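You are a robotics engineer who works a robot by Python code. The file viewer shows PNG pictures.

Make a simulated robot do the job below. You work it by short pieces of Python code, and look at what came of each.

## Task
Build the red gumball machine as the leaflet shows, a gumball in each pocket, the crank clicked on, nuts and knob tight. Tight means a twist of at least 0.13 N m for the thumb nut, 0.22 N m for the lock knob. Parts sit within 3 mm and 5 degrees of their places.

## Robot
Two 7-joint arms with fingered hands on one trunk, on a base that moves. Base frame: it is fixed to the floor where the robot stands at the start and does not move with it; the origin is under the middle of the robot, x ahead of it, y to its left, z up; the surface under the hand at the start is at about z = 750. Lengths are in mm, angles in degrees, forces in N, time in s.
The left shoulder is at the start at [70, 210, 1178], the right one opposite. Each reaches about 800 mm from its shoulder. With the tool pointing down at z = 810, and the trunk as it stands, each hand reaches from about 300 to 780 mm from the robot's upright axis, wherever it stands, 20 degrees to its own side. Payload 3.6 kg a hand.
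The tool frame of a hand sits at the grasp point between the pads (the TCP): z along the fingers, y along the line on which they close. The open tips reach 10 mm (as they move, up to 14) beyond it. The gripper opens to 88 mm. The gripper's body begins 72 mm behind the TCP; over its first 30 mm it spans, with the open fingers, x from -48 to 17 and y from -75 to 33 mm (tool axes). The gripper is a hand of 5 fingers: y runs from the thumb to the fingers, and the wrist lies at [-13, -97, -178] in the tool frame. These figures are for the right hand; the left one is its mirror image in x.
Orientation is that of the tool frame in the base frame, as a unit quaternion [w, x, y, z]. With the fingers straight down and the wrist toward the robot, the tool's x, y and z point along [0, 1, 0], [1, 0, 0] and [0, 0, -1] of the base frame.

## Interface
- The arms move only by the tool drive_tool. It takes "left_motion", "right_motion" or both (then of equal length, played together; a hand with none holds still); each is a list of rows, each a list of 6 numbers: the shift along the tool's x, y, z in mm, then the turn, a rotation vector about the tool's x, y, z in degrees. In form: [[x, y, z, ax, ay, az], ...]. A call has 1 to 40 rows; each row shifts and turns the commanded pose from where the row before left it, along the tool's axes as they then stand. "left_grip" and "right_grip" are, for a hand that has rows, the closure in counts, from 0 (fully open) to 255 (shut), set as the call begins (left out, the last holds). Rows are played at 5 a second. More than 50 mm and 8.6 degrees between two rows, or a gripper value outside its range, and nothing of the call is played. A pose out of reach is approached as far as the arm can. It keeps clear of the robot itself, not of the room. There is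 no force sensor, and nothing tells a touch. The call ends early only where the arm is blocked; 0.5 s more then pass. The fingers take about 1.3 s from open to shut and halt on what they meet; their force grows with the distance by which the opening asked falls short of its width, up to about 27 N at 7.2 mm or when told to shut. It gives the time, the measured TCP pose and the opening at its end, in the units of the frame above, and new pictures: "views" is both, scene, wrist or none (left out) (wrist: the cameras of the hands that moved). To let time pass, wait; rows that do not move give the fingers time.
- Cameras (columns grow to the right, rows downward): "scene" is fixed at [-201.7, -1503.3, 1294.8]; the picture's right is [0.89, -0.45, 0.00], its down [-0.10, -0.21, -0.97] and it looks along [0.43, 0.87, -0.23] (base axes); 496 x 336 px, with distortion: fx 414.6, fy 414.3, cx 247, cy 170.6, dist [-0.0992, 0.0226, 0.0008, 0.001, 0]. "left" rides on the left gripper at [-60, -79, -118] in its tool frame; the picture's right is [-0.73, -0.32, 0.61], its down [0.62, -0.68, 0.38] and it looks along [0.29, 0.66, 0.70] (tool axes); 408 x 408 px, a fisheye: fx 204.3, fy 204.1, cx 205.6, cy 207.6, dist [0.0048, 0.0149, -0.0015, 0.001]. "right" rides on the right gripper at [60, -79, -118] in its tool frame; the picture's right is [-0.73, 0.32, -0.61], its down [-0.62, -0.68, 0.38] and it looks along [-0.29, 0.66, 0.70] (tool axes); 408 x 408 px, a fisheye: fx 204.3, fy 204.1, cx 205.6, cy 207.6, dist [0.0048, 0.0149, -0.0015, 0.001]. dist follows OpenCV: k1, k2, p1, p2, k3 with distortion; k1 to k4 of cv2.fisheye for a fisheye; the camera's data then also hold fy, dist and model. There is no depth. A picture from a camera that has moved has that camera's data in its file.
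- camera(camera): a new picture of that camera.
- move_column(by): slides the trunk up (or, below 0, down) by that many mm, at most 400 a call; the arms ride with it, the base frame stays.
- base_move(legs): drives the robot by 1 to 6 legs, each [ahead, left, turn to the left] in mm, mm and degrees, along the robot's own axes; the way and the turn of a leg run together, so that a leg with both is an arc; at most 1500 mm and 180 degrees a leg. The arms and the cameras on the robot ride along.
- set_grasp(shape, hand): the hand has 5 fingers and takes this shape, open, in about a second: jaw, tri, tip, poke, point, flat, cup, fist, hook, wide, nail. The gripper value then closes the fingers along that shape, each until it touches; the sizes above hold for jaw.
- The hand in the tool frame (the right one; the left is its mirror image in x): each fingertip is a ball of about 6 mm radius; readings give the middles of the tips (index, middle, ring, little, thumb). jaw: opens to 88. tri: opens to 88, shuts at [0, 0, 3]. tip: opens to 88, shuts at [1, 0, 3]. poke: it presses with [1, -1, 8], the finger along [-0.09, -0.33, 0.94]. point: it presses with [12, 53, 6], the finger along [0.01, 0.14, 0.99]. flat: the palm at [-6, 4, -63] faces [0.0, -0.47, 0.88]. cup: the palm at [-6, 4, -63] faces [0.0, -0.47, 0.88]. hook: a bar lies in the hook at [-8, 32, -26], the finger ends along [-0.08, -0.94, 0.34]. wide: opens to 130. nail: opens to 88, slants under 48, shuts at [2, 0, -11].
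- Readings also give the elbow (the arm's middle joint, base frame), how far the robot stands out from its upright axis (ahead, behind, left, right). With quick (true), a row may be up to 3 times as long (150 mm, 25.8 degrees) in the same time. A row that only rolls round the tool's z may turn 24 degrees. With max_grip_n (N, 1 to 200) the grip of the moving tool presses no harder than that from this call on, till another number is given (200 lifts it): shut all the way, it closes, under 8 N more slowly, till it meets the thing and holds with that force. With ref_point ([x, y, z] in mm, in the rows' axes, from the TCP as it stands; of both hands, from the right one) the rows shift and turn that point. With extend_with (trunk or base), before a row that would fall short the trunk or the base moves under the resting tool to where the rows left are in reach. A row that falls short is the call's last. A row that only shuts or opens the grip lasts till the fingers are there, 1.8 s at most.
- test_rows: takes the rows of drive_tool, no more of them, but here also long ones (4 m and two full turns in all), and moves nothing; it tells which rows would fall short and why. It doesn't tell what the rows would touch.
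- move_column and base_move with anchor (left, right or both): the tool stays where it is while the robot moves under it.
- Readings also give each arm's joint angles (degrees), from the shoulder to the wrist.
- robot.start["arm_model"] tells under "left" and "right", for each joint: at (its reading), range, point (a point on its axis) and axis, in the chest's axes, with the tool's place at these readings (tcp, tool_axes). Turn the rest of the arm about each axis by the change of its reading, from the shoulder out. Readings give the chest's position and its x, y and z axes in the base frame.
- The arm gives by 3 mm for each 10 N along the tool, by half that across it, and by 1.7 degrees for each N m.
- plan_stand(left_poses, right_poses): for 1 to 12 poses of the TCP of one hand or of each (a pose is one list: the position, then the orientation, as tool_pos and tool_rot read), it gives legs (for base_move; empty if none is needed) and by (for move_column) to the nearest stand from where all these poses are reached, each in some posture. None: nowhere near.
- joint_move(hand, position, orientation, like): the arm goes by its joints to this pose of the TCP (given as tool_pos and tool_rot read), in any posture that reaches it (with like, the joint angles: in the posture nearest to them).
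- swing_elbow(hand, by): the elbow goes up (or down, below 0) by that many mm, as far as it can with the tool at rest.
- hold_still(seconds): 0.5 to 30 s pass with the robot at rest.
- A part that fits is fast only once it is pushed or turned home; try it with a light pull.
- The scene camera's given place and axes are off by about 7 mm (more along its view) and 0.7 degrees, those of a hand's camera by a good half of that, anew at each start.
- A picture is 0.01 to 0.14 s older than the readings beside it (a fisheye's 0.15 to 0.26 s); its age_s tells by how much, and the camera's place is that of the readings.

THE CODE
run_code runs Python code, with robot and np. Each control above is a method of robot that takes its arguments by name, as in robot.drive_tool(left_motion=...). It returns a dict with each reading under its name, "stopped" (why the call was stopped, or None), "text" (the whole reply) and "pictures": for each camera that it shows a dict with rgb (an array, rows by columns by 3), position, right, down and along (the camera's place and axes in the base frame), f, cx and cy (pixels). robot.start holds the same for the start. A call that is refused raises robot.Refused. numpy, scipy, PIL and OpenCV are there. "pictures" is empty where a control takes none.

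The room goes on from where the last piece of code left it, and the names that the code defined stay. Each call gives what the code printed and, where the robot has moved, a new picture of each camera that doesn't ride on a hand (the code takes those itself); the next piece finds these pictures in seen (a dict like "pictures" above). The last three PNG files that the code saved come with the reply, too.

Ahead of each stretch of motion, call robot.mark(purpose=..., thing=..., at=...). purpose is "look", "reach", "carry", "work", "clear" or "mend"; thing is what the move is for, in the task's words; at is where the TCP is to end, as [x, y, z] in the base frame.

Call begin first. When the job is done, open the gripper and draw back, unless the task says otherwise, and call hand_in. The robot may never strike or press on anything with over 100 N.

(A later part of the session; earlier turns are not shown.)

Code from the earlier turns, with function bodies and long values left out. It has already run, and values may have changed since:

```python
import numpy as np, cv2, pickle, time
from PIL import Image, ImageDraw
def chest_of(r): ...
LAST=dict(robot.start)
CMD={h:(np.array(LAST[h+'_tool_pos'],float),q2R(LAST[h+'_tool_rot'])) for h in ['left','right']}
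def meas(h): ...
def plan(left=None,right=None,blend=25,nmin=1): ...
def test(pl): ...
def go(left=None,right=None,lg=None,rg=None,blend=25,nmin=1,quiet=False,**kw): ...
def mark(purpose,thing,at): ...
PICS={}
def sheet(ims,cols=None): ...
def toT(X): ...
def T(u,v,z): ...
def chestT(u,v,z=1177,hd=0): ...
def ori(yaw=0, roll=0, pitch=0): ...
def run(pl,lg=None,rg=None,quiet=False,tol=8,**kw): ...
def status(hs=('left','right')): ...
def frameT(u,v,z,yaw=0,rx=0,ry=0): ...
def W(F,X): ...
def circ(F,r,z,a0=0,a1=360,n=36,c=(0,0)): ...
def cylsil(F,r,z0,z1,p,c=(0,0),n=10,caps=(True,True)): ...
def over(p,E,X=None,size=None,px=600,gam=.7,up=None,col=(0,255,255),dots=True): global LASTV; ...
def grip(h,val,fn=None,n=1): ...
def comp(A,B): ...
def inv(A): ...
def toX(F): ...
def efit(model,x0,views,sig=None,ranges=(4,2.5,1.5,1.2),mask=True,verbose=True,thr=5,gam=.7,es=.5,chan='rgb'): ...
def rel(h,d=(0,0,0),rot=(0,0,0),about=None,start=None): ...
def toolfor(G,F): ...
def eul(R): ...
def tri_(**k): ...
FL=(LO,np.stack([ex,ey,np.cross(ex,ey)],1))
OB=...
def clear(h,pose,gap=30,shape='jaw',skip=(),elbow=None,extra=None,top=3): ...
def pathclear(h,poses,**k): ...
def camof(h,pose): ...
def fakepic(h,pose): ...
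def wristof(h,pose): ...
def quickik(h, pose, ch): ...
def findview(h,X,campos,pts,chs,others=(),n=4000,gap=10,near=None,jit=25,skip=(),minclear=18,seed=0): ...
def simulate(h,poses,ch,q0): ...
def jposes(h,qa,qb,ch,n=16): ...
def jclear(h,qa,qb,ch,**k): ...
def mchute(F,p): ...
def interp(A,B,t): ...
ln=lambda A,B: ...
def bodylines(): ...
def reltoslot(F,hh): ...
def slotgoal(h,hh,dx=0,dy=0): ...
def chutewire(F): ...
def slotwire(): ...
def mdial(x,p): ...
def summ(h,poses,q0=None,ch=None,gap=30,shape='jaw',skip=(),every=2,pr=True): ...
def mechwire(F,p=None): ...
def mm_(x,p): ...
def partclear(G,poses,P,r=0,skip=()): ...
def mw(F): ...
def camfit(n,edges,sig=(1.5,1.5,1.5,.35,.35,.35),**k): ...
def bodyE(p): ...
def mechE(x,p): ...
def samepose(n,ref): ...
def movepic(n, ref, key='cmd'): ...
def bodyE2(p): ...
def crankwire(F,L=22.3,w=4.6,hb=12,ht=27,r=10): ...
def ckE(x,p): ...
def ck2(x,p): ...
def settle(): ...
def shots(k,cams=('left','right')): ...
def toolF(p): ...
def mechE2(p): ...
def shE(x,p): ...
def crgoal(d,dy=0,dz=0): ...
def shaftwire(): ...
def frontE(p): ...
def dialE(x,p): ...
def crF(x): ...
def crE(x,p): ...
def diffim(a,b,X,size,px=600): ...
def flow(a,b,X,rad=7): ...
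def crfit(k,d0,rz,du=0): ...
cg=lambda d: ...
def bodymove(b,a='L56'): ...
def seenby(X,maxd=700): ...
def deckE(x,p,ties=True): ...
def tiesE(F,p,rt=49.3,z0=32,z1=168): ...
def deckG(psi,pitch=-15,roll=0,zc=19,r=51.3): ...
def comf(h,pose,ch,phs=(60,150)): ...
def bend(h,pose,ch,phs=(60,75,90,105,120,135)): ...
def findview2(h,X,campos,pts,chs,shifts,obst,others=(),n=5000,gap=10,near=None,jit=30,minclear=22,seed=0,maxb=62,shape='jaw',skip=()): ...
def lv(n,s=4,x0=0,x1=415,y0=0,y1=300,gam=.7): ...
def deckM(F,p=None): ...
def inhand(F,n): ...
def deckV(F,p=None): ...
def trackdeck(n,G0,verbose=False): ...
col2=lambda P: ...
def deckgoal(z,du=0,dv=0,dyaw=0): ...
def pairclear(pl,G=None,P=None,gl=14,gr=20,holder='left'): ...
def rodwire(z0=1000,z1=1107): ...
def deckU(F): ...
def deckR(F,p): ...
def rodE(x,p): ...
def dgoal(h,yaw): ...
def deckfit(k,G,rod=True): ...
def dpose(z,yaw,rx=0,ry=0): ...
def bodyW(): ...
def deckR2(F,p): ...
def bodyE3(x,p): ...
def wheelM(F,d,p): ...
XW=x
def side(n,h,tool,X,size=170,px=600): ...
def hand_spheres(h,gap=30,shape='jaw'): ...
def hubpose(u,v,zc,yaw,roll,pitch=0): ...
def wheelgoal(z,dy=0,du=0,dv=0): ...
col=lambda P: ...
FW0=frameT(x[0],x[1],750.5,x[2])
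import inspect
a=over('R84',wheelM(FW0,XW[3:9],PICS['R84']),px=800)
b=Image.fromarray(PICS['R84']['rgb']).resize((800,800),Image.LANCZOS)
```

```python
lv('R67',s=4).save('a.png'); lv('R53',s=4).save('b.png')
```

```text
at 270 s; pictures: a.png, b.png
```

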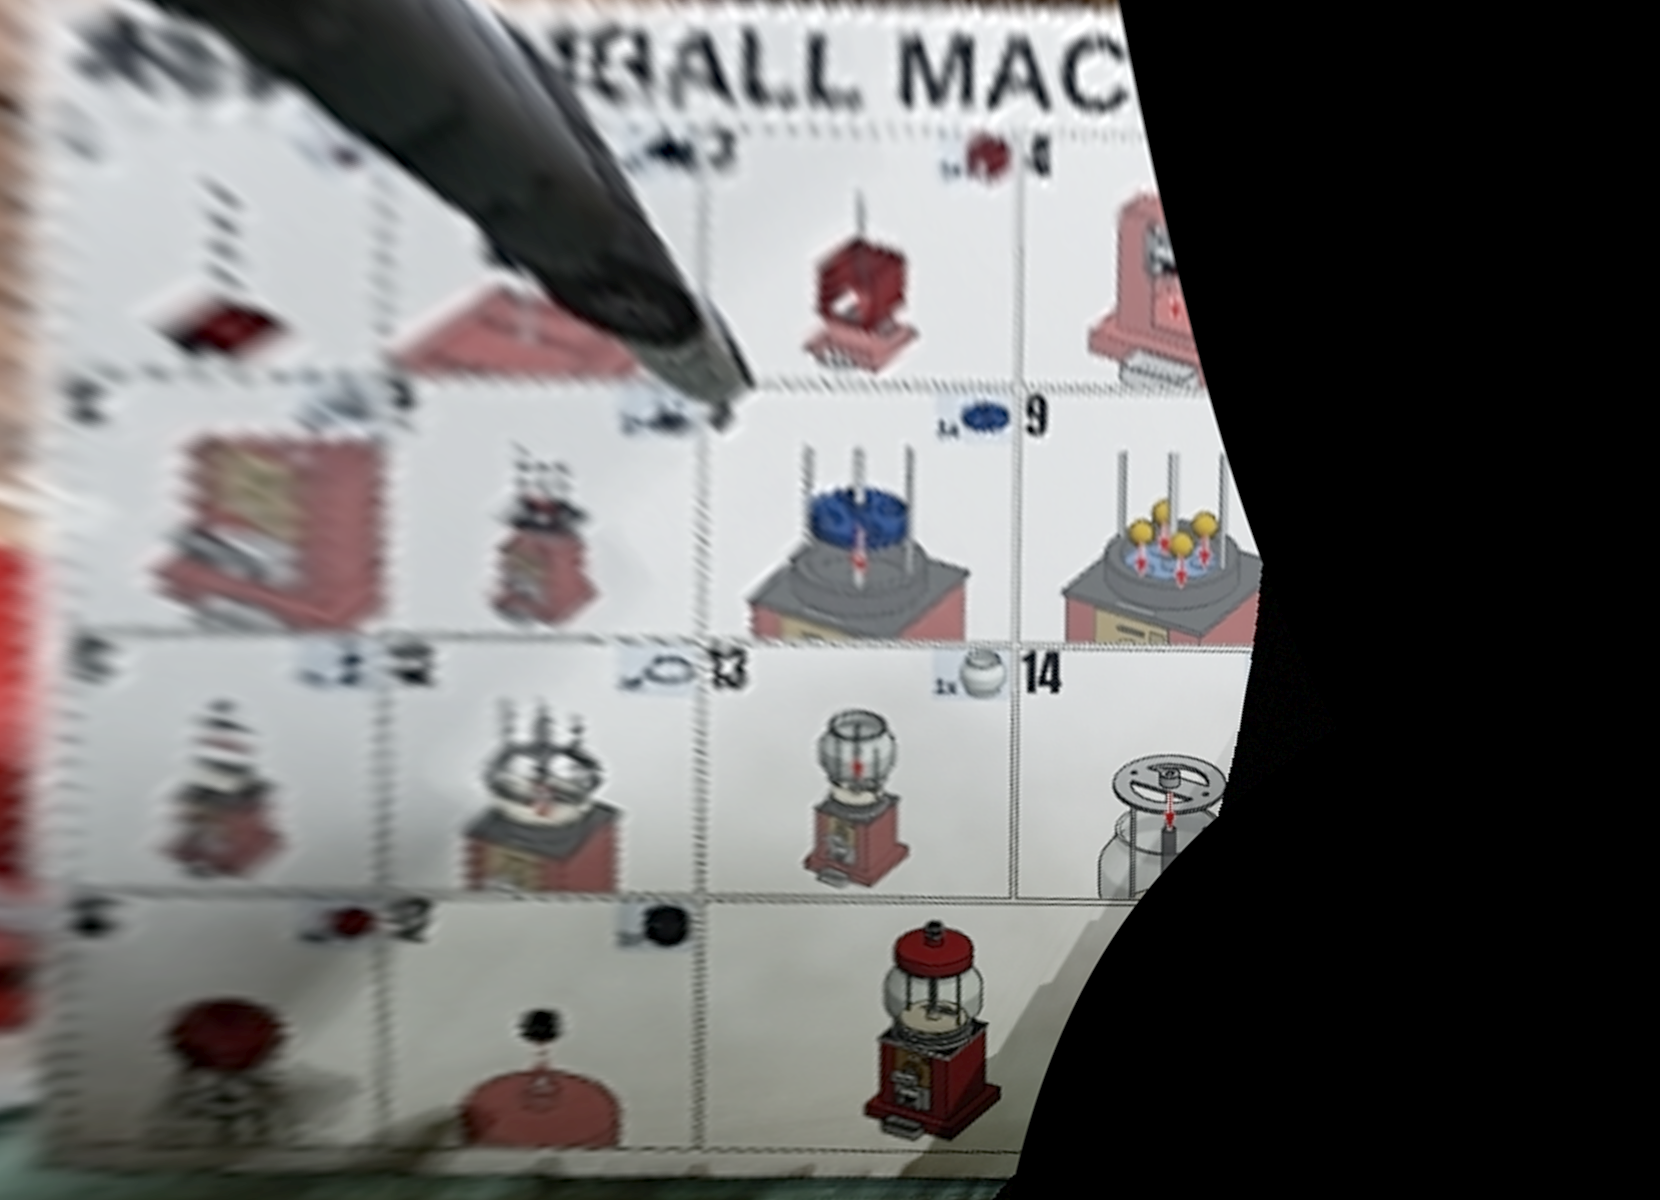

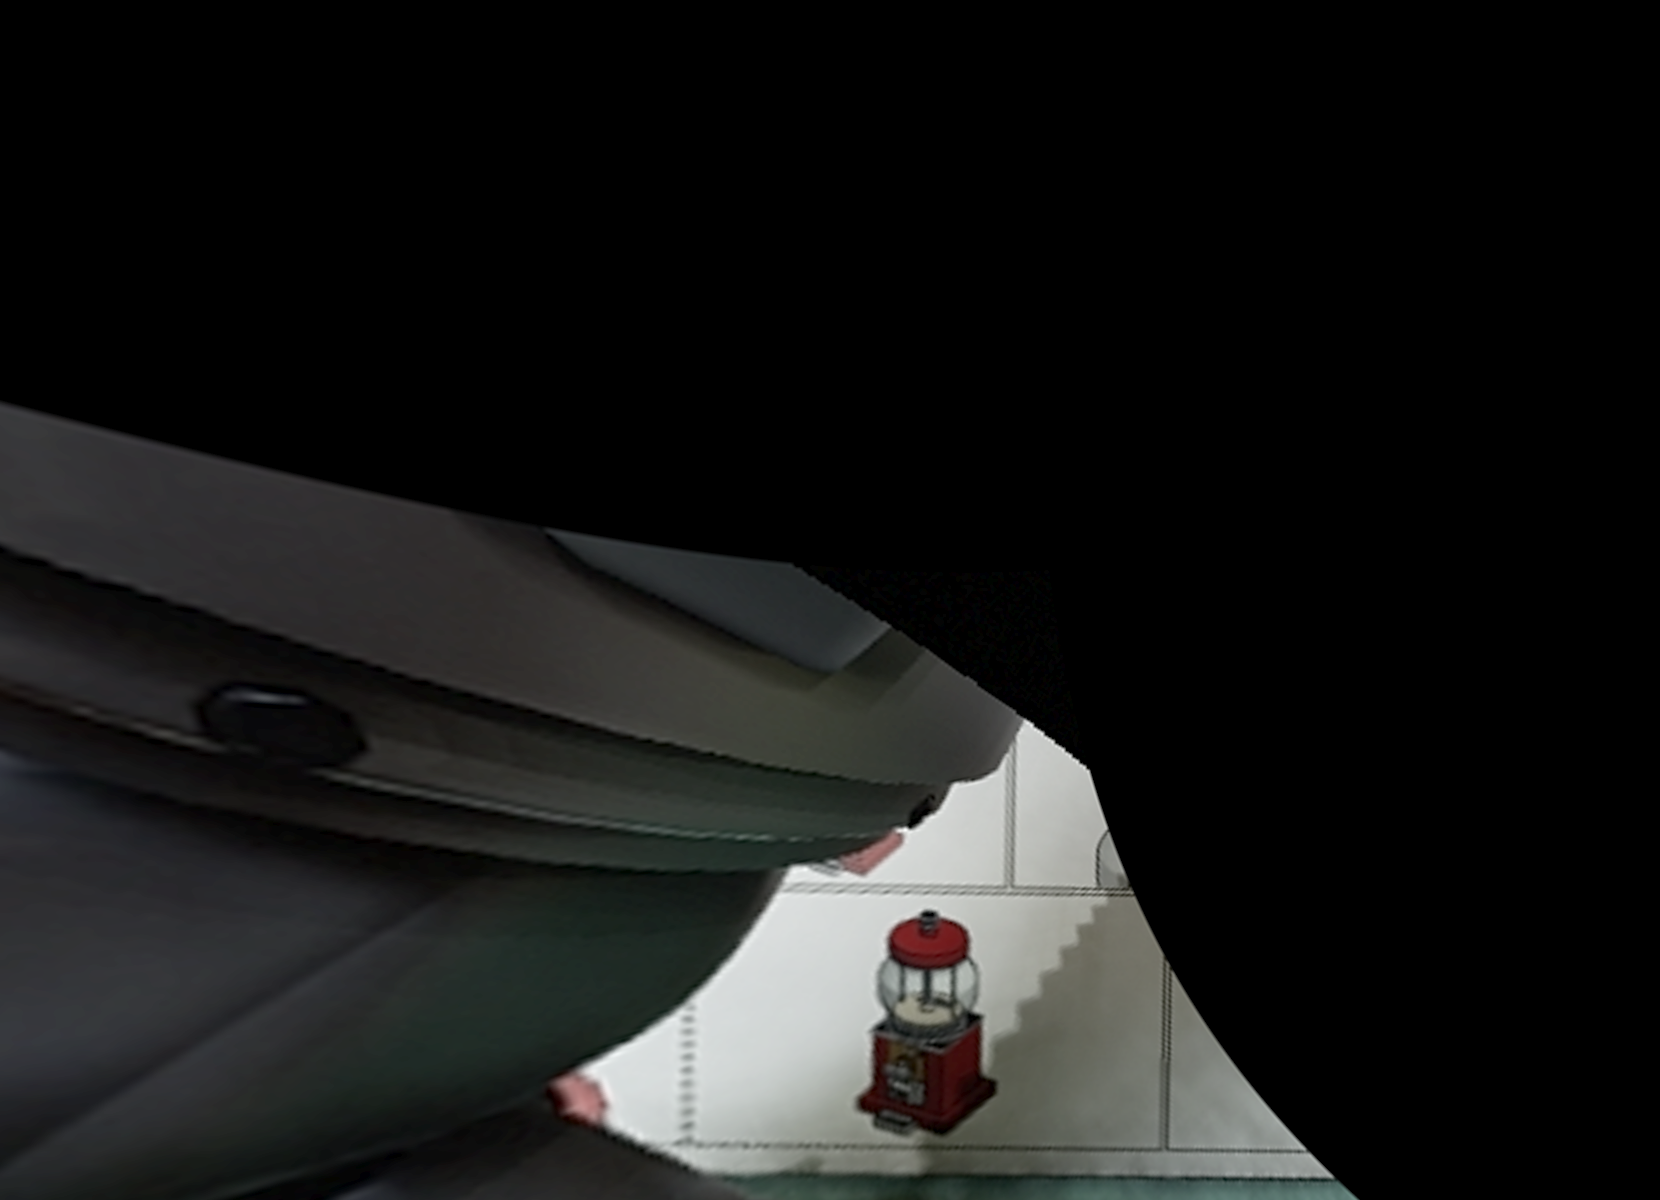

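```python
P=hubpose(421.2,-39.9,769.0,0,26)
mark('reach','wheel',P[0])
go(right=[(P[0],P[1],12)])
shots(85,('right',))
p=PICS['R85']
x=efit(lambda x,p:wheelM(frameT(x[0],x[1],x[2],x[3]),XW[3:9],p),[421.2,-39.9,750.5,7.3],['R85'],sig=[3,3,1.5,3])
FW1=frameT(*x)
print(LAST['right_fingertips'])
tp=[W(meas('right'),t) for t in np.array(LAST['right_fingertips'])]; print([toT(t) for t in tp])
a=over('R85',wheelM(FW1,XW[3:9],p),px=800)
b=Image.fromarray(p['rgb']).resize((800,800),Image.LANCZOS)
sheet([a,b]).save('a.png')
```

```text
right T [420.2 -42.5 772.1] errT [-1.  -0.8  0.6] rerr [-0.1  0.1 -0.2] gap 31.5 
   q [-15.7, 8.8, -50.6, 77.4, -49.8, -25.6, 96.5] elbowT [ 187.5 -330.4 1092.5]
t 271.2 chestT [ 182.5  -94.2 1393.7] stopped None
x [418.9 -40.1 751.7   7.5] 
 sd [0.4 0.2 0.7 0.4] 
 {'R85': (46, 0.31)}
[[0.0, 21.4, 4.2], [-8.2, -2.3, -37.9], [-21.3, -5.7, -46.2], [-31.4, -7.4, -51.6], [-0.2, -23.0, 3.0]]
[array([441.5, -40.6, 768.2]), array([417.9, -66.3, 802.6]), array([414.4, -81.7, 804.3]), array([412.7, -93.1, 804.8]), array([397.1, -41.2, 769.3])]
at 272 s; pictures: scene, a.png
```

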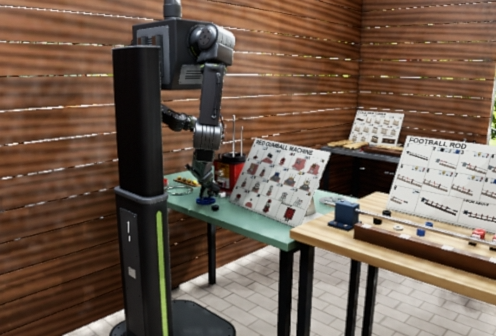

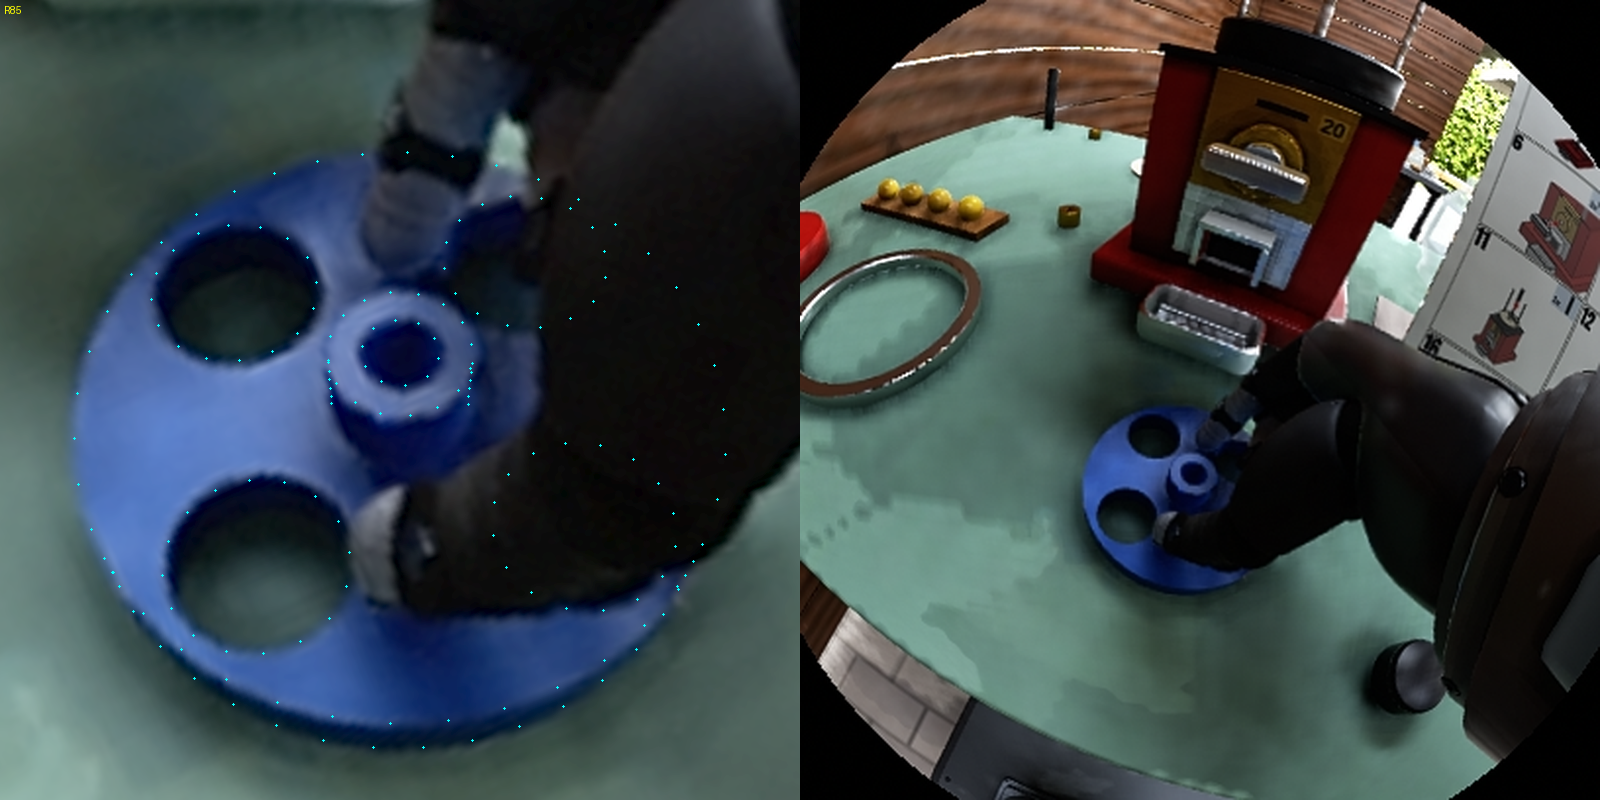

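```python
grip('right',255,14,n=3)
shots(86,('right',))
p=PICS['R86']
x=efit(lambda x,p:wheelM(frameT(x[0],x[1],x[2],x[3]),XW[3:9],p),[418.9,-40.1,751.7,7.5],['R86'],sig=[3,3,1.5,3])
FW1=frameT(*x)
tp=[W(meas('right'),t) for t in np.array(LAST['right_fingertips'])]; print([toT(t) for t in tp])
a=over('R86',wheelM(FW1,XW[3:9],p),px=800)
b=Image.fromarray(p['rgb']).resize((800,800),Image.LANCZOS)
sheet([a,b]).save('a.png')
```

```text
right gap 11.5 [[0.0, 12.3, 2.8], [-7.2, -3.5, -48.4], [-20.5, -4.9, -53.1], [-30.6, -5.7, -58.1], [1.7, -13.7, 2.0]] T [420.  -42.3 772.4] t 273.6 None
x [416.9 -39.3 751.4  13.9] 
 sd [0.3 0.3 0.7 0.5] 
 {'R86': (41, 0.37)}
[array([431.6, -39.3, 770.4]), array([417.9, -69.6, 813.2]), array([415.6, -85.1, 811.1]), array([415.1, -95.8, 811.7]), array([406.3, -39.8, 771.4])]
at 274 s; pictures: scene, a.png
```

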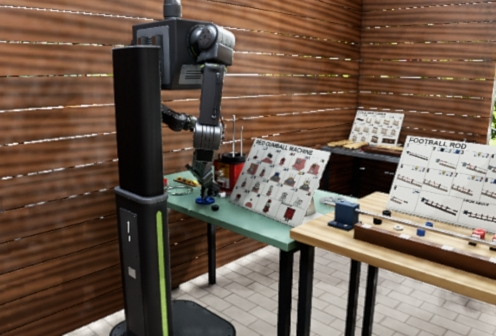

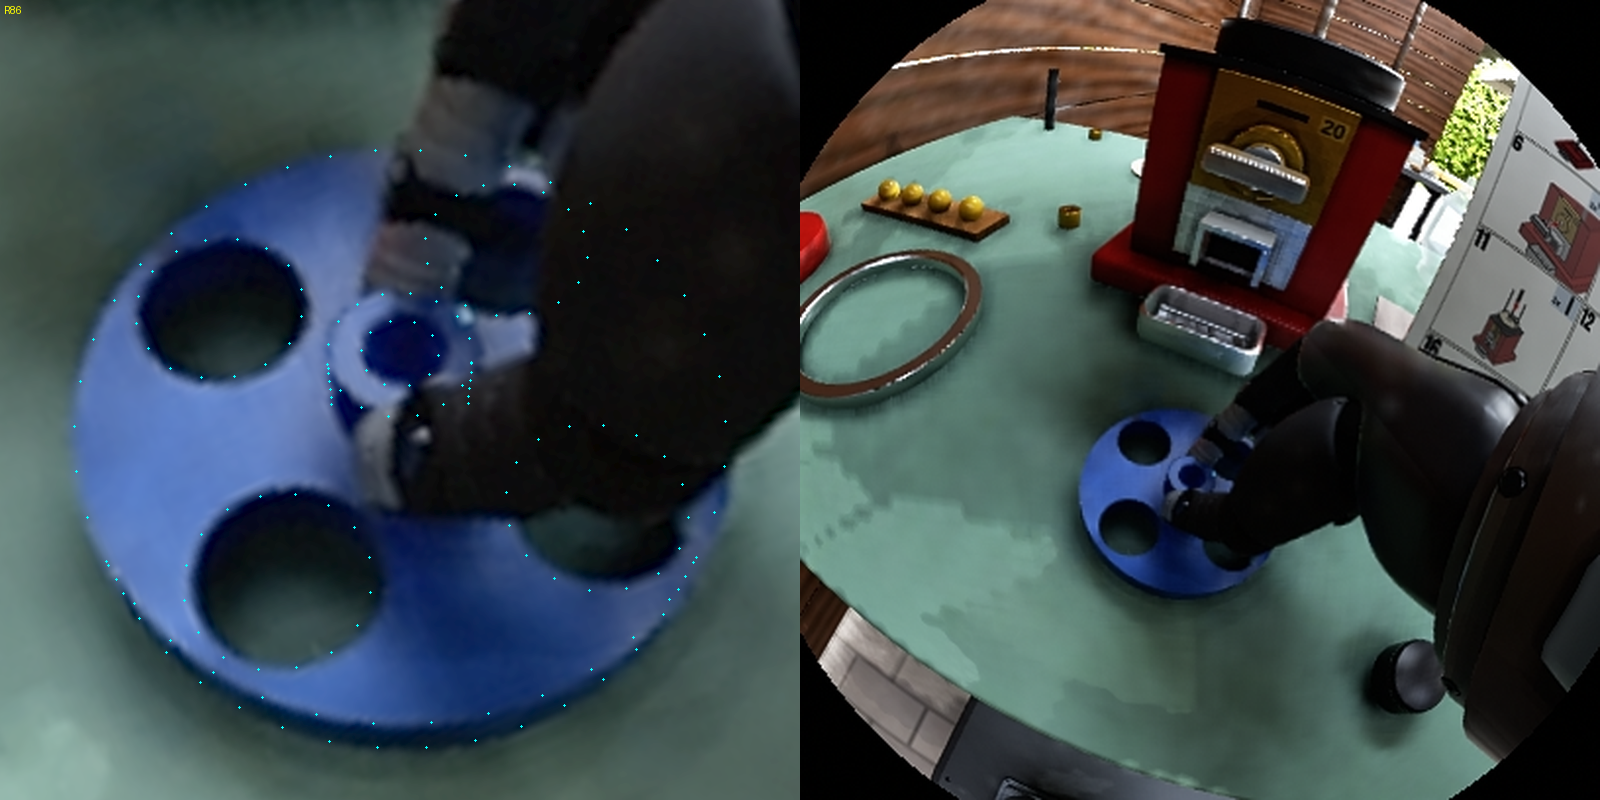

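```python
x=efit(lambda x,p:wheelM(frameT(*x),XW[3:9],p),[416.9,-39.3,751.4,13.9,0,0],['R86'],sig=[3,3,1.5,3,4,4])
GW=comp(inv(p['toolb']),frameT(*x)); print(GW[0])
mark('carry','wheel',toolfor(GW,wheelgoal(1125))[0])
go(right=[rel('right',(0,0,45))+(12,)])
shots(87,('right',))
p=PICS['R87']
Fn=comp(p['toolb'],GW); x0=toX(Fn); print(x0)
x=efit(lambda x,p:wheelM(frameT(*x),XW[3:9],p),x0,['R87'],sig=[3,3,1.5,5,6,6])
print(LAST['right_fingertips'],LAST['right_finger_gap'])
a=over('R87',wheelM(frameT(*x),XW[3:9],p),px=800)
b=Image.fromarray(p['rgb']).resize((800,800),Image.LANCZOS)
sheet([a,b]).save('a.png')
```

```text
x [416.4 -39.5 752.1  14.9   0.9   1. ] 
 sd [0.6 0.4 1.3 0.5 1.4 0.9] 
 {'R86': (45, 0.3)}
[-6.5 -3.6 19.1]
right T [420.8 -42.7 817.5] errT [-0.4 -1.   1. ] rerr [-0.2  0.2 -0.2] gap 11.6 
   q [-16.2, 14.0, -54.6, 90.8, -40.2, -34.7, 89.1] elbowT [ 180.9 -355.7 1096.4]
t 275.7 chestT [ 182.6  -94.5 1393.8] stopped None
[417.9 -40.  797.8  14.9   0.9   0.9]
x [417.8 -40.  798.2  15.5   1.4   1.4] 
 sd [0.6 0.4 1.2 0.4 1.4 0.9] 
 {'R87': (47, 0.25)}
[[1.8, 11.6, 3.1], [-6.8, -2.1, -48.7], [-21.6, -4.4, -53.6], [-31.0, -4.8, -58.8], [1.7, -13.7, 2.0]] 11.6
at 276 s; pictures: scene, a.png
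```

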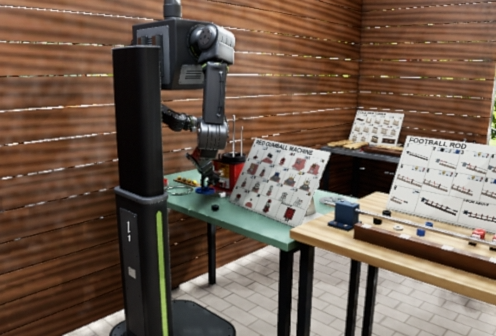

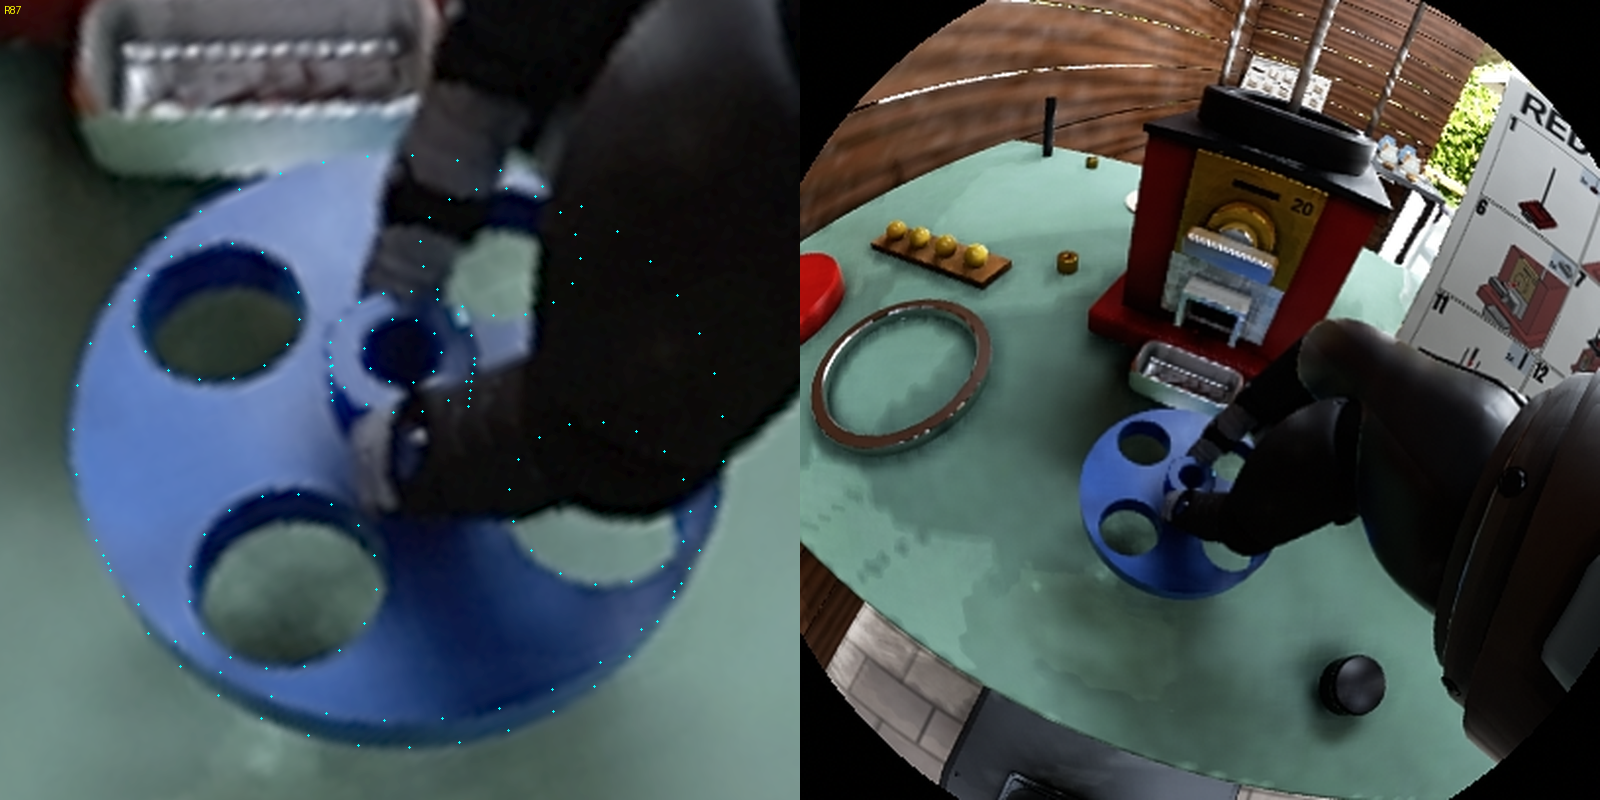

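```python
GW=comp(inv(p['toolb']),frameT(*x)); print(GW[0])
OB.pop('wheel',None)
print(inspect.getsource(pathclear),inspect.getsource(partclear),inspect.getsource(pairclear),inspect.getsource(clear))
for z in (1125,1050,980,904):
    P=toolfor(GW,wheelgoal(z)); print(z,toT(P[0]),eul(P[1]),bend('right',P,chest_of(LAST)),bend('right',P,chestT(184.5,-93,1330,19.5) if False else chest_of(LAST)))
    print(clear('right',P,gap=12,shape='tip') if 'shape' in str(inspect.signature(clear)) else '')
```

```text
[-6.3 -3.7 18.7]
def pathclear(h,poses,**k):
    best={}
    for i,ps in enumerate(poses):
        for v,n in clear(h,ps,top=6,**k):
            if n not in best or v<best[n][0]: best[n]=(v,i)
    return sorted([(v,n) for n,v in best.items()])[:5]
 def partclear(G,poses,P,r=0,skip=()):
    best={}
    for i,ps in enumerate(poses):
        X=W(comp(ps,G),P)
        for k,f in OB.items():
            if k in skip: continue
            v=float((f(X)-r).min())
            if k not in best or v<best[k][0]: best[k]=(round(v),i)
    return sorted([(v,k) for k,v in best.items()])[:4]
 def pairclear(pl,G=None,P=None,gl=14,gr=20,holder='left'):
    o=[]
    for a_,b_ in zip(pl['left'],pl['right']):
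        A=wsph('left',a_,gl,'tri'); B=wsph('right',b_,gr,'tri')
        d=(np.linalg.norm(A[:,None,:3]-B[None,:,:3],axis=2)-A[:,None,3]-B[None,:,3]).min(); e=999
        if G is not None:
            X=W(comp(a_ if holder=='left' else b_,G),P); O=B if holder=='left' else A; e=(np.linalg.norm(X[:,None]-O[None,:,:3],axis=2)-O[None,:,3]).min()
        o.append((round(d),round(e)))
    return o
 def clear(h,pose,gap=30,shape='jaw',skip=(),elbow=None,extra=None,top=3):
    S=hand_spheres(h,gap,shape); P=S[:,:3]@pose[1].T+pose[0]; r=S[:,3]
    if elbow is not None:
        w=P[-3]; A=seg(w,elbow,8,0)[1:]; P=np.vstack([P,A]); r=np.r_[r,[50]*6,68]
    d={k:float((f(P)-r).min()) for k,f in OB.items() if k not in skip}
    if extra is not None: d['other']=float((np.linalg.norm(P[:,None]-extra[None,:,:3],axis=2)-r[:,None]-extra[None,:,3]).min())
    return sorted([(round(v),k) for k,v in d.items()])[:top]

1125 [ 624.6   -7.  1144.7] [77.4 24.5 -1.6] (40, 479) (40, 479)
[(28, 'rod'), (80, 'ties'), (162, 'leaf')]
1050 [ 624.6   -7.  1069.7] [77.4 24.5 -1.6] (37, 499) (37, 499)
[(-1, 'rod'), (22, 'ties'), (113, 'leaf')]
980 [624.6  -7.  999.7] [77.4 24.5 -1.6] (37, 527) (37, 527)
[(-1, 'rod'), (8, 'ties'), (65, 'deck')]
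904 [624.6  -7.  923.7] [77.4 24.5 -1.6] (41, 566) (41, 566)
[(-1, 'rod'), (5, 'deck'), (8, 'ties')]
at 276 s; pictures: none, as the robot has not moved
```

```python
PW=np.array([[42*np.cos(t),42*np.sin(t),z] for t in np.linspace(0,2*np.pi,16,endpoint=False) for z in (0,11)])
Pg=toolfor(GW,wheelgoal(1122))
w=[(T(440,-42,1000),ori(20,26,0),40),(T(500,-32,1165),ori(55,25,-1),40),(Pg[0]+[0,0,22],Pg[1],32),(Pg[0],Pg[1],12)]
pl=plan(right=w,blend=60); print(len(pl['right']))
summ('right',pl['right'],gap=12,shape='tip'); print(partclear(GW,pl['right'],PW))
pl2={'left':[CMD['left']]*len(pl['right']),'right':pl['right']}; print(pairclear(pl2,GW,PW,22,12,'right'))
print(test(pl))
```

```text
16
right
[[ -14.2   16.7  -57.    96.3  -33.7  -38.    83.9    0.   193.  -371.3 1098.4]
 [  -7.4   24.5  -62.2  114.2  -17.   -49.6   70.8    0.   227.4 -409.9 1104.8]
 [   1.8   28.3  -64.   128.1   -1.5  -61.2   61.1    0.   272.9 -428.5 1112.1]
 [  17.9   29.1  -62.7  134.    22.3  -69.2   50.8    0.   350.3 -432.7 1131.2]
 [  36.9   28.5  -61.1  132.3   48.5  -71.9   42.4    0.   431.5 -429.7 1177.1]
 [  48.5   24.7  -59.4  117.8   69.6  -70.7   23.4    0.1  477.4 -411.3 1213.6]
 [  56.5   18.2  -60.8   96.4   84.4  -71.5    0.6    0.   508.4 -377.7 1240.8]
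 [  58.9   14.8  -63.    85.4   89.6  -71.6  -10.6    0.2  517.5 -359.3 1249.2]
 [  58.5   14.8  -63.2   85.    89.4  -71.2  -11.2    0.   516.2 -359.  1246.8]]
[((26, 15), 'rod'), ((56, 0), 'crank'), ((73, 1), 'mech'), ((76, 0), 'chute'), ((77, 15), 'ties')]
[((38, 11), 'rod'), ((50, 1), 'crank'), ((58, 15), 'ties'), ((62, 0), 'base')]
[(137, 209), (127, 172), (115, 137), (97, 103), (80, 73), (69, 50), (68, 43), (80, 50), (102, 72), (124, 95), (122, 97), (115, 88), (111, 84), (108, 81), (101, 75), (98, 72)]
16 rows: every row is in reach
right fingertips at the last pose, as now bent (base frame): [[586.0, 212.0, 1142.0], [616.0, 201.0, 1185.0], [631.0, 201.0, 1184.0], [642.0, 201.0, 1185.0], [589.0, 188.0, 1142.0]]
every row is in reach
right fingertips at the last pose, as now bent (base frame): [[586.0, 212.0, 1142.0], [616.0, 201.0, 1185.0], [631.0, 201.0, 1184.0], [642.0, 201.0, 1185.0], [589.0, 188.0, 1142.0]]
at 276 s; pictures: scene
```

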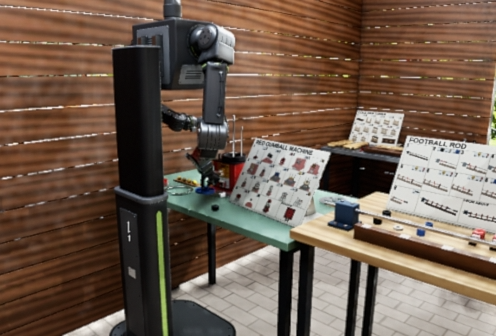

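```python
w=[(T(440,-42,1000),ori(20,26,0),34),(T(500,-32,1165),ori(55,25,-1),34),(Pg[0]+[0,0,22],Pg[1],28),(Pg[0],Pg[1],10)]
pl=plan(right=w,blend=60)
print([toT(comp(q,GW)[0]).round().tolist() for q in pl['right']])
run(pl)
shots(88)
p=PICS['R88']; Fn=comp(p['toolb'],GW); x0=toX(Fn); print(x0)
x=efit(lambda x,p:wheelM(frameT(*x),XW[3:9],p),x0,['R88'],sig=[3,3,1.5,5,6,6])
Fn=frameT(*x)
ims=[over(n,wheelM(Fn,XW[3:9],PICS[n])+rodwire if isinstance(rodwire,list) else wheelM(Fn,XW[3:9],PICS[n]),X=T(622,-9.6,1115),size=130,px=900) for n in ('R88','L88')]
sheet(ims).save('a.png')
sheet([Image.fromarray(PICS[n]['rgb']).resize((800,800),Image.LANCZOS) for n in ('R88','L88')]).save('b.png')
```

```text
[[419.0, -39.0, 817.0], [423.0, -40.0, 851.0], [426.0, -40.0, 884.0], [429.0, -40.0, 918.0], [433.0, -41.0, 951.0], [438.0, -40.0, 984.0], [449.0, -39.0, 1016.0], [460.0, -38.0, 1048.0], [472.0, -36.0, 1079.0], [484.0, -35.0, 1111.0], [500.0, -33.0, 1140.0], [526.0, -28.0, 1145.0], [553.0, -23.0, 1145.0], [581.0, -17.0, 1144.0], [608.0, -12.0, 1144.0], [622.0, -10.0, 1137.0], [622.0, -10.0, 1127.0], [622.0, -10.0, 1122.0]]
right T [ 625.    -5.3 1143.7] errT [0.3 1.6 2. ] rerr [-0.1  0.1 -0.2] gap 11.1 
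   q [60.4, 16.6, -66.3, 86.9, 91.4, -68.6, -10.1] elbowT [ 518.2 -366.5 1256.8]
t 280.4 chestT [ 184.9  -91.6 1395.3] stopped None
[ 621.8   -7.9 1123.5   92.2   -0.1    0. ]
x [ 622.4   -7.3 1123.6   90.3    4.    -5.7] 
 sd [0.3 0.8 1.4 1.1 2.  1.7] 
 {'R88': (17, 0.29)}
at 281 s; pictures: scene, a.png, b.png
```

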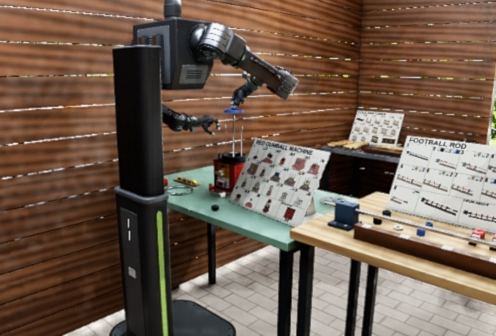

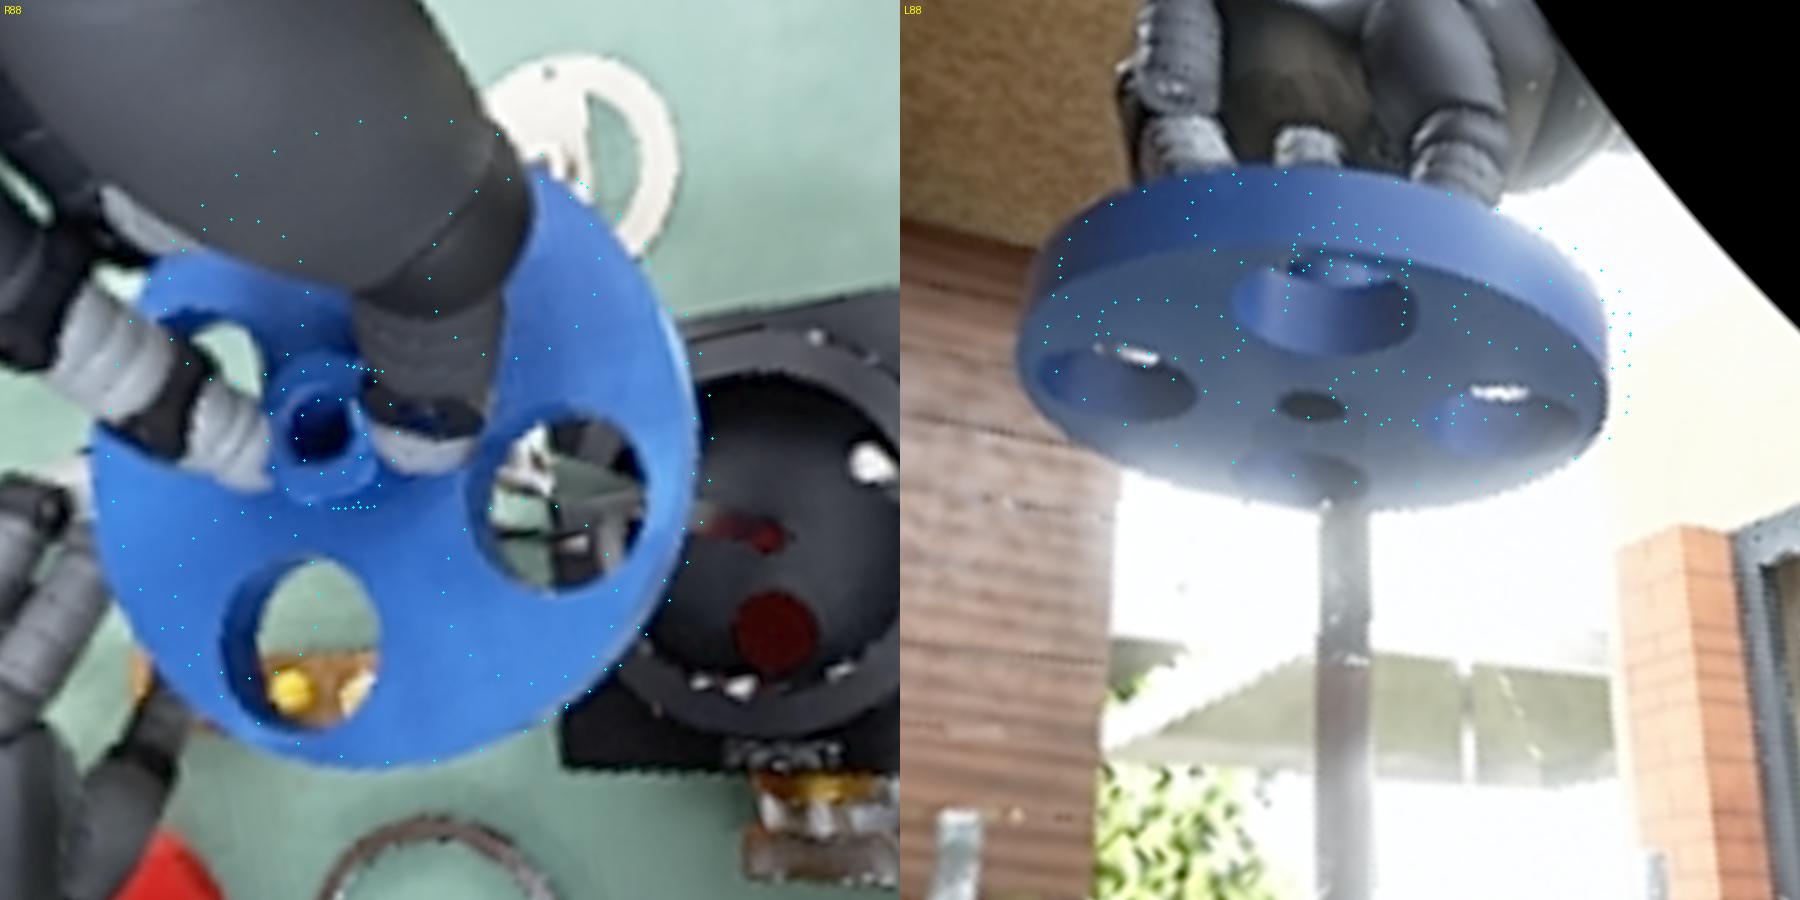

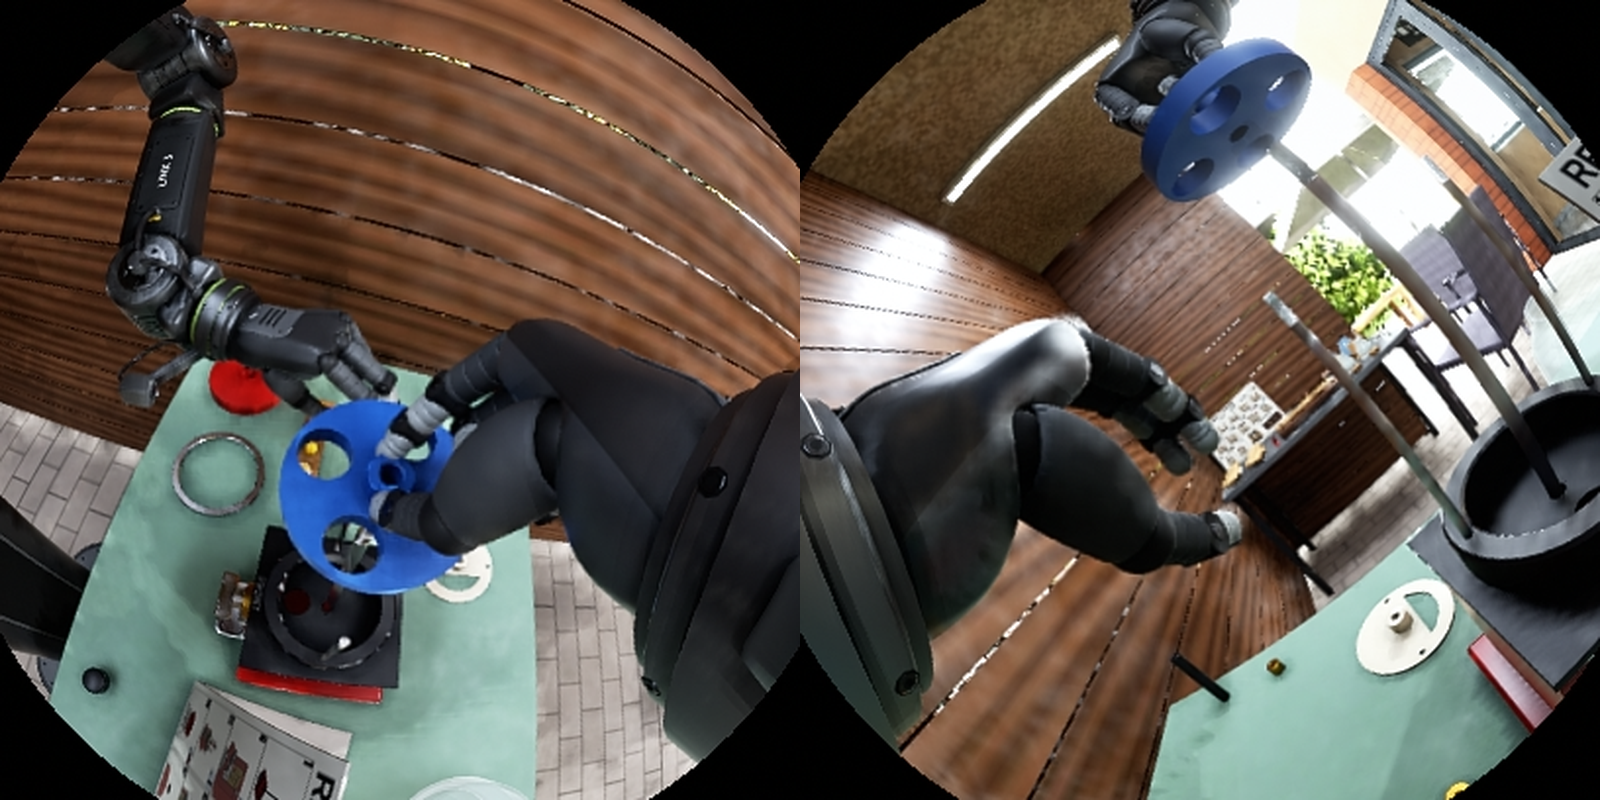

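```python
DW=list(XW[3:9])
def wheelM2(F,p,d=None):
    R,h,rp,rr,rh,hh=d or DW
    below=(F[1].T@(p['position']-F[0]))[2]<0
    z=0 if below else h
    E=[circ(F,R,z,n=40)]+[circ(F,rp,z,n=16,c=(rr*np.cos(t),rr*np.sin(t))) for t in np.radians([45,135,225,315])]
    if below: return E+[circ(F,4.7,0,n=10)]+cylsil(F,R,0,h,p,n=3,caps=(False,True))
    return E+[circ(F,4.7,hh,n=10)]+cylsil(F,R,0,h,p,n=3,caps=(True,False))
xs=[]
for n in ('R88','L88'):
    xx=efit(lambda x,p:wheelM2(frameT(*x),p),x0,[n],sig=[4,4,3,8,6,6],ranges=(7,5,3,2,1.5),mask=(n[0]=='R')); xs.append(xx)
ims=[over(n,wheelM2(frameT(*xx),PICS[n]),X=T(622,-9.6,1115),size=130,px=900) for n,xx in zip(('R88','L88'),xs)]
sheet(ims).save('a.png')
```

```text
x [ 621.    -5.  1123.1   93.7   11.    -1.4] 
 sd [0.4 1.1 1.9 0.8 1.8 1.5] 
 {'R88': (28, 0.16)}
x [ 622.3   -3.4 1120.8   90.1    4.1   -0.3] 
 sd [0.4 0.2 0.2 0.8 0.2 0.2] 
 {'L88': (96, 0.19)}
at 281 s; pictures: a.png
```

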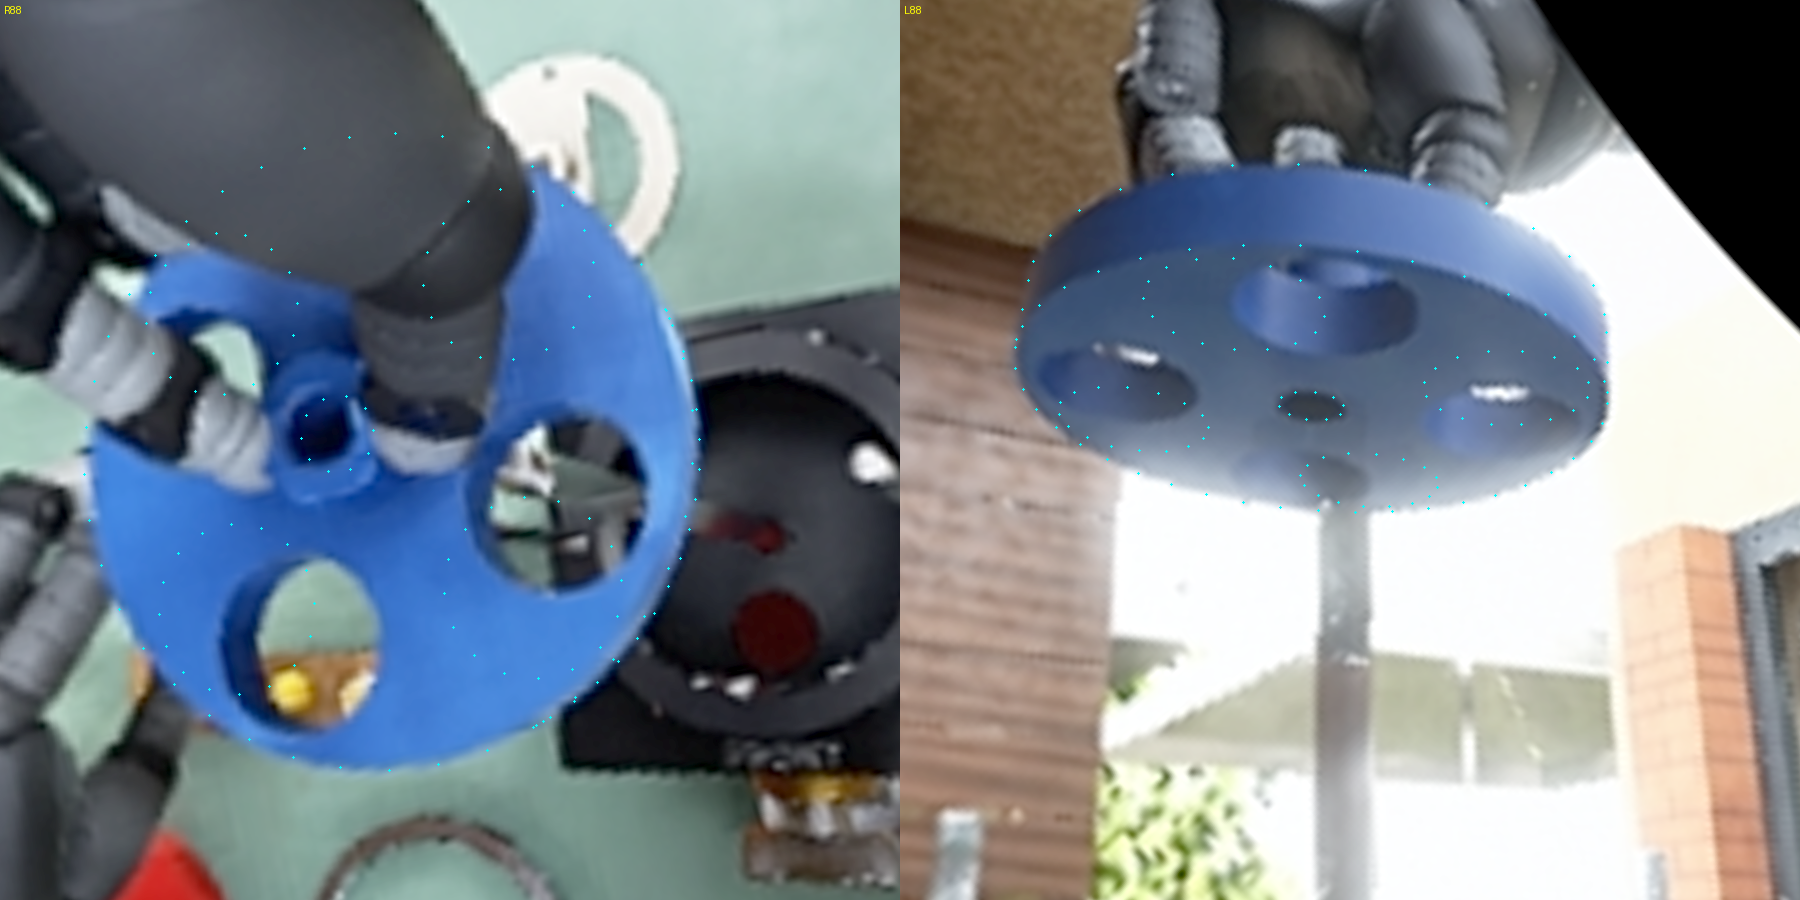

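```python
print(LAST['right_fingertips'],LAST['right_finger_gap'])
for y in (60,70,110,120):
    print(y)
    for n,xx in zip(('R88','L88'),xs):
        x1=xx.copy(); x1[3]=y
        efit(lambda x,p:wheelM2(frameT(*x),p),x1,[n],sig=[4,4,3,8,6,6],ranges=(5,3,2,1.5),mask=(n[0]=='R'))
```

```text
[[-0.1, 10.1, 2.7], [-6.8, -2.1, -48.7], [-20.6, -3.0, -55.3], [-31.0, -4.8, -58.8], [2.9, -13.1, 2.7]] 10.4
60
x [ 621.1   -4.8 1124.5   67.8   16.3    0.1] 
 sd [0.3 0.5 1.1 0.7 1.4 1.3] 
 {'R88': (37, 0.24)}
x [ 622.1   -3.4 1120.7   66.2    4.1   -0.5] 
 sd [0.4 0.2 0.2 0.8 0.2 0.2] 
 {'L88': (103, 0.2)}
70
x [ 620.8   -4.3 1122.6   69.8   11.9   -4. ] 
 sd [0.3 1.  2.  0.6 1.9 1.8] 
 {'R88': (32, 0.2)}
x [ 622.2   -3.4 1120.7   66.4    4.2   -0.4] 
 sd [0.4 0.2 0.2 0.8 0.2 0.2] 
 {'L88': (104, 0.21)}
110
x [ 621.4   -5.8 1124.   114.2   11.8   -0.8] 
 sd [0.2 0.8 1.4 0.5 1.1 0.6] 
 {'R88': (44, 0.21)}
x [ 622.3   -3.5 1120.8  113.3    4.    -0.5] 
 sd [0.3 0.2 0.2 0.4 0.2 0.2] 
 {'L88': (131, 0.21)}
120
x [ 621.6   -6.4 1124.9  114.7   10.8   -0.6] 
 sd [0.3 0.9 1.6 0.6 1.3 0.6] 
 {'R88': (45, 0.23)}
x [ 622.3   -3.5 1120.8  113.4    4.    -0.5] 
 sd [0.3 0.2 0.2 0.4 0.2 0.2] 
 {'L88': (131, 0.21)}
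at 281 s; pictures: none, as the robot has not moved
```

```python
xL=np.array([622.3,-3.5,1120.8,113.4,4.0,-0.5])
xR=efit(lambda x,p:wheelM2(frameT(*x),p),[621.6,-4.4,1122,114,4,-.5],['R88'],sig=[4,4,3,3,.3,.3],ranges=(3,2,1.5),mask=False)
pR=PICS['R88']
for xx in (xL,xR):
    Fw=frameT(*xx); print([ (Fw[1].T@(W(pR['toolb'],t)-Fw[0])).round(1) for t in np.array(LAST['right_fingertips'])[[0,4]]])
a=over('R88',wheelM(frameT(*xR),DW,pR),X=W(frameT(*xR),[0,0,20]),size=60,px=900,gam=.8)
b=over('R88',[],X=W(frameT(*xR),[0,0,20]),size=60,px=900,gam=.8)
c=over('R87',[],X=W(comp(PICS['R87']['toolb'],GW),[0,0,20]),size=60,px=900,gam=.6)
d=over('R85',[],X=W(FW1,[0,0,20]),size=60,px=900,gam=.6)
sheet([a,b,c,d],2).save('a.png')
```

```text
x [ 621.1   -5.5 1123.9  116.2    4.3   -0.3] 
 sd [0.1 0.2 0.3 0.3 0.3 0.3] 
 {'R88': (108, 0.39)}
[array([ 7.4, -7.4, 19.5]), array([-9.4,  8.7, 21.8])]
[array([ 8.2, -9.5, 16.2]), array([-7.8,  7.4, 18.6])]
at 281 s; pictures: a.png
```

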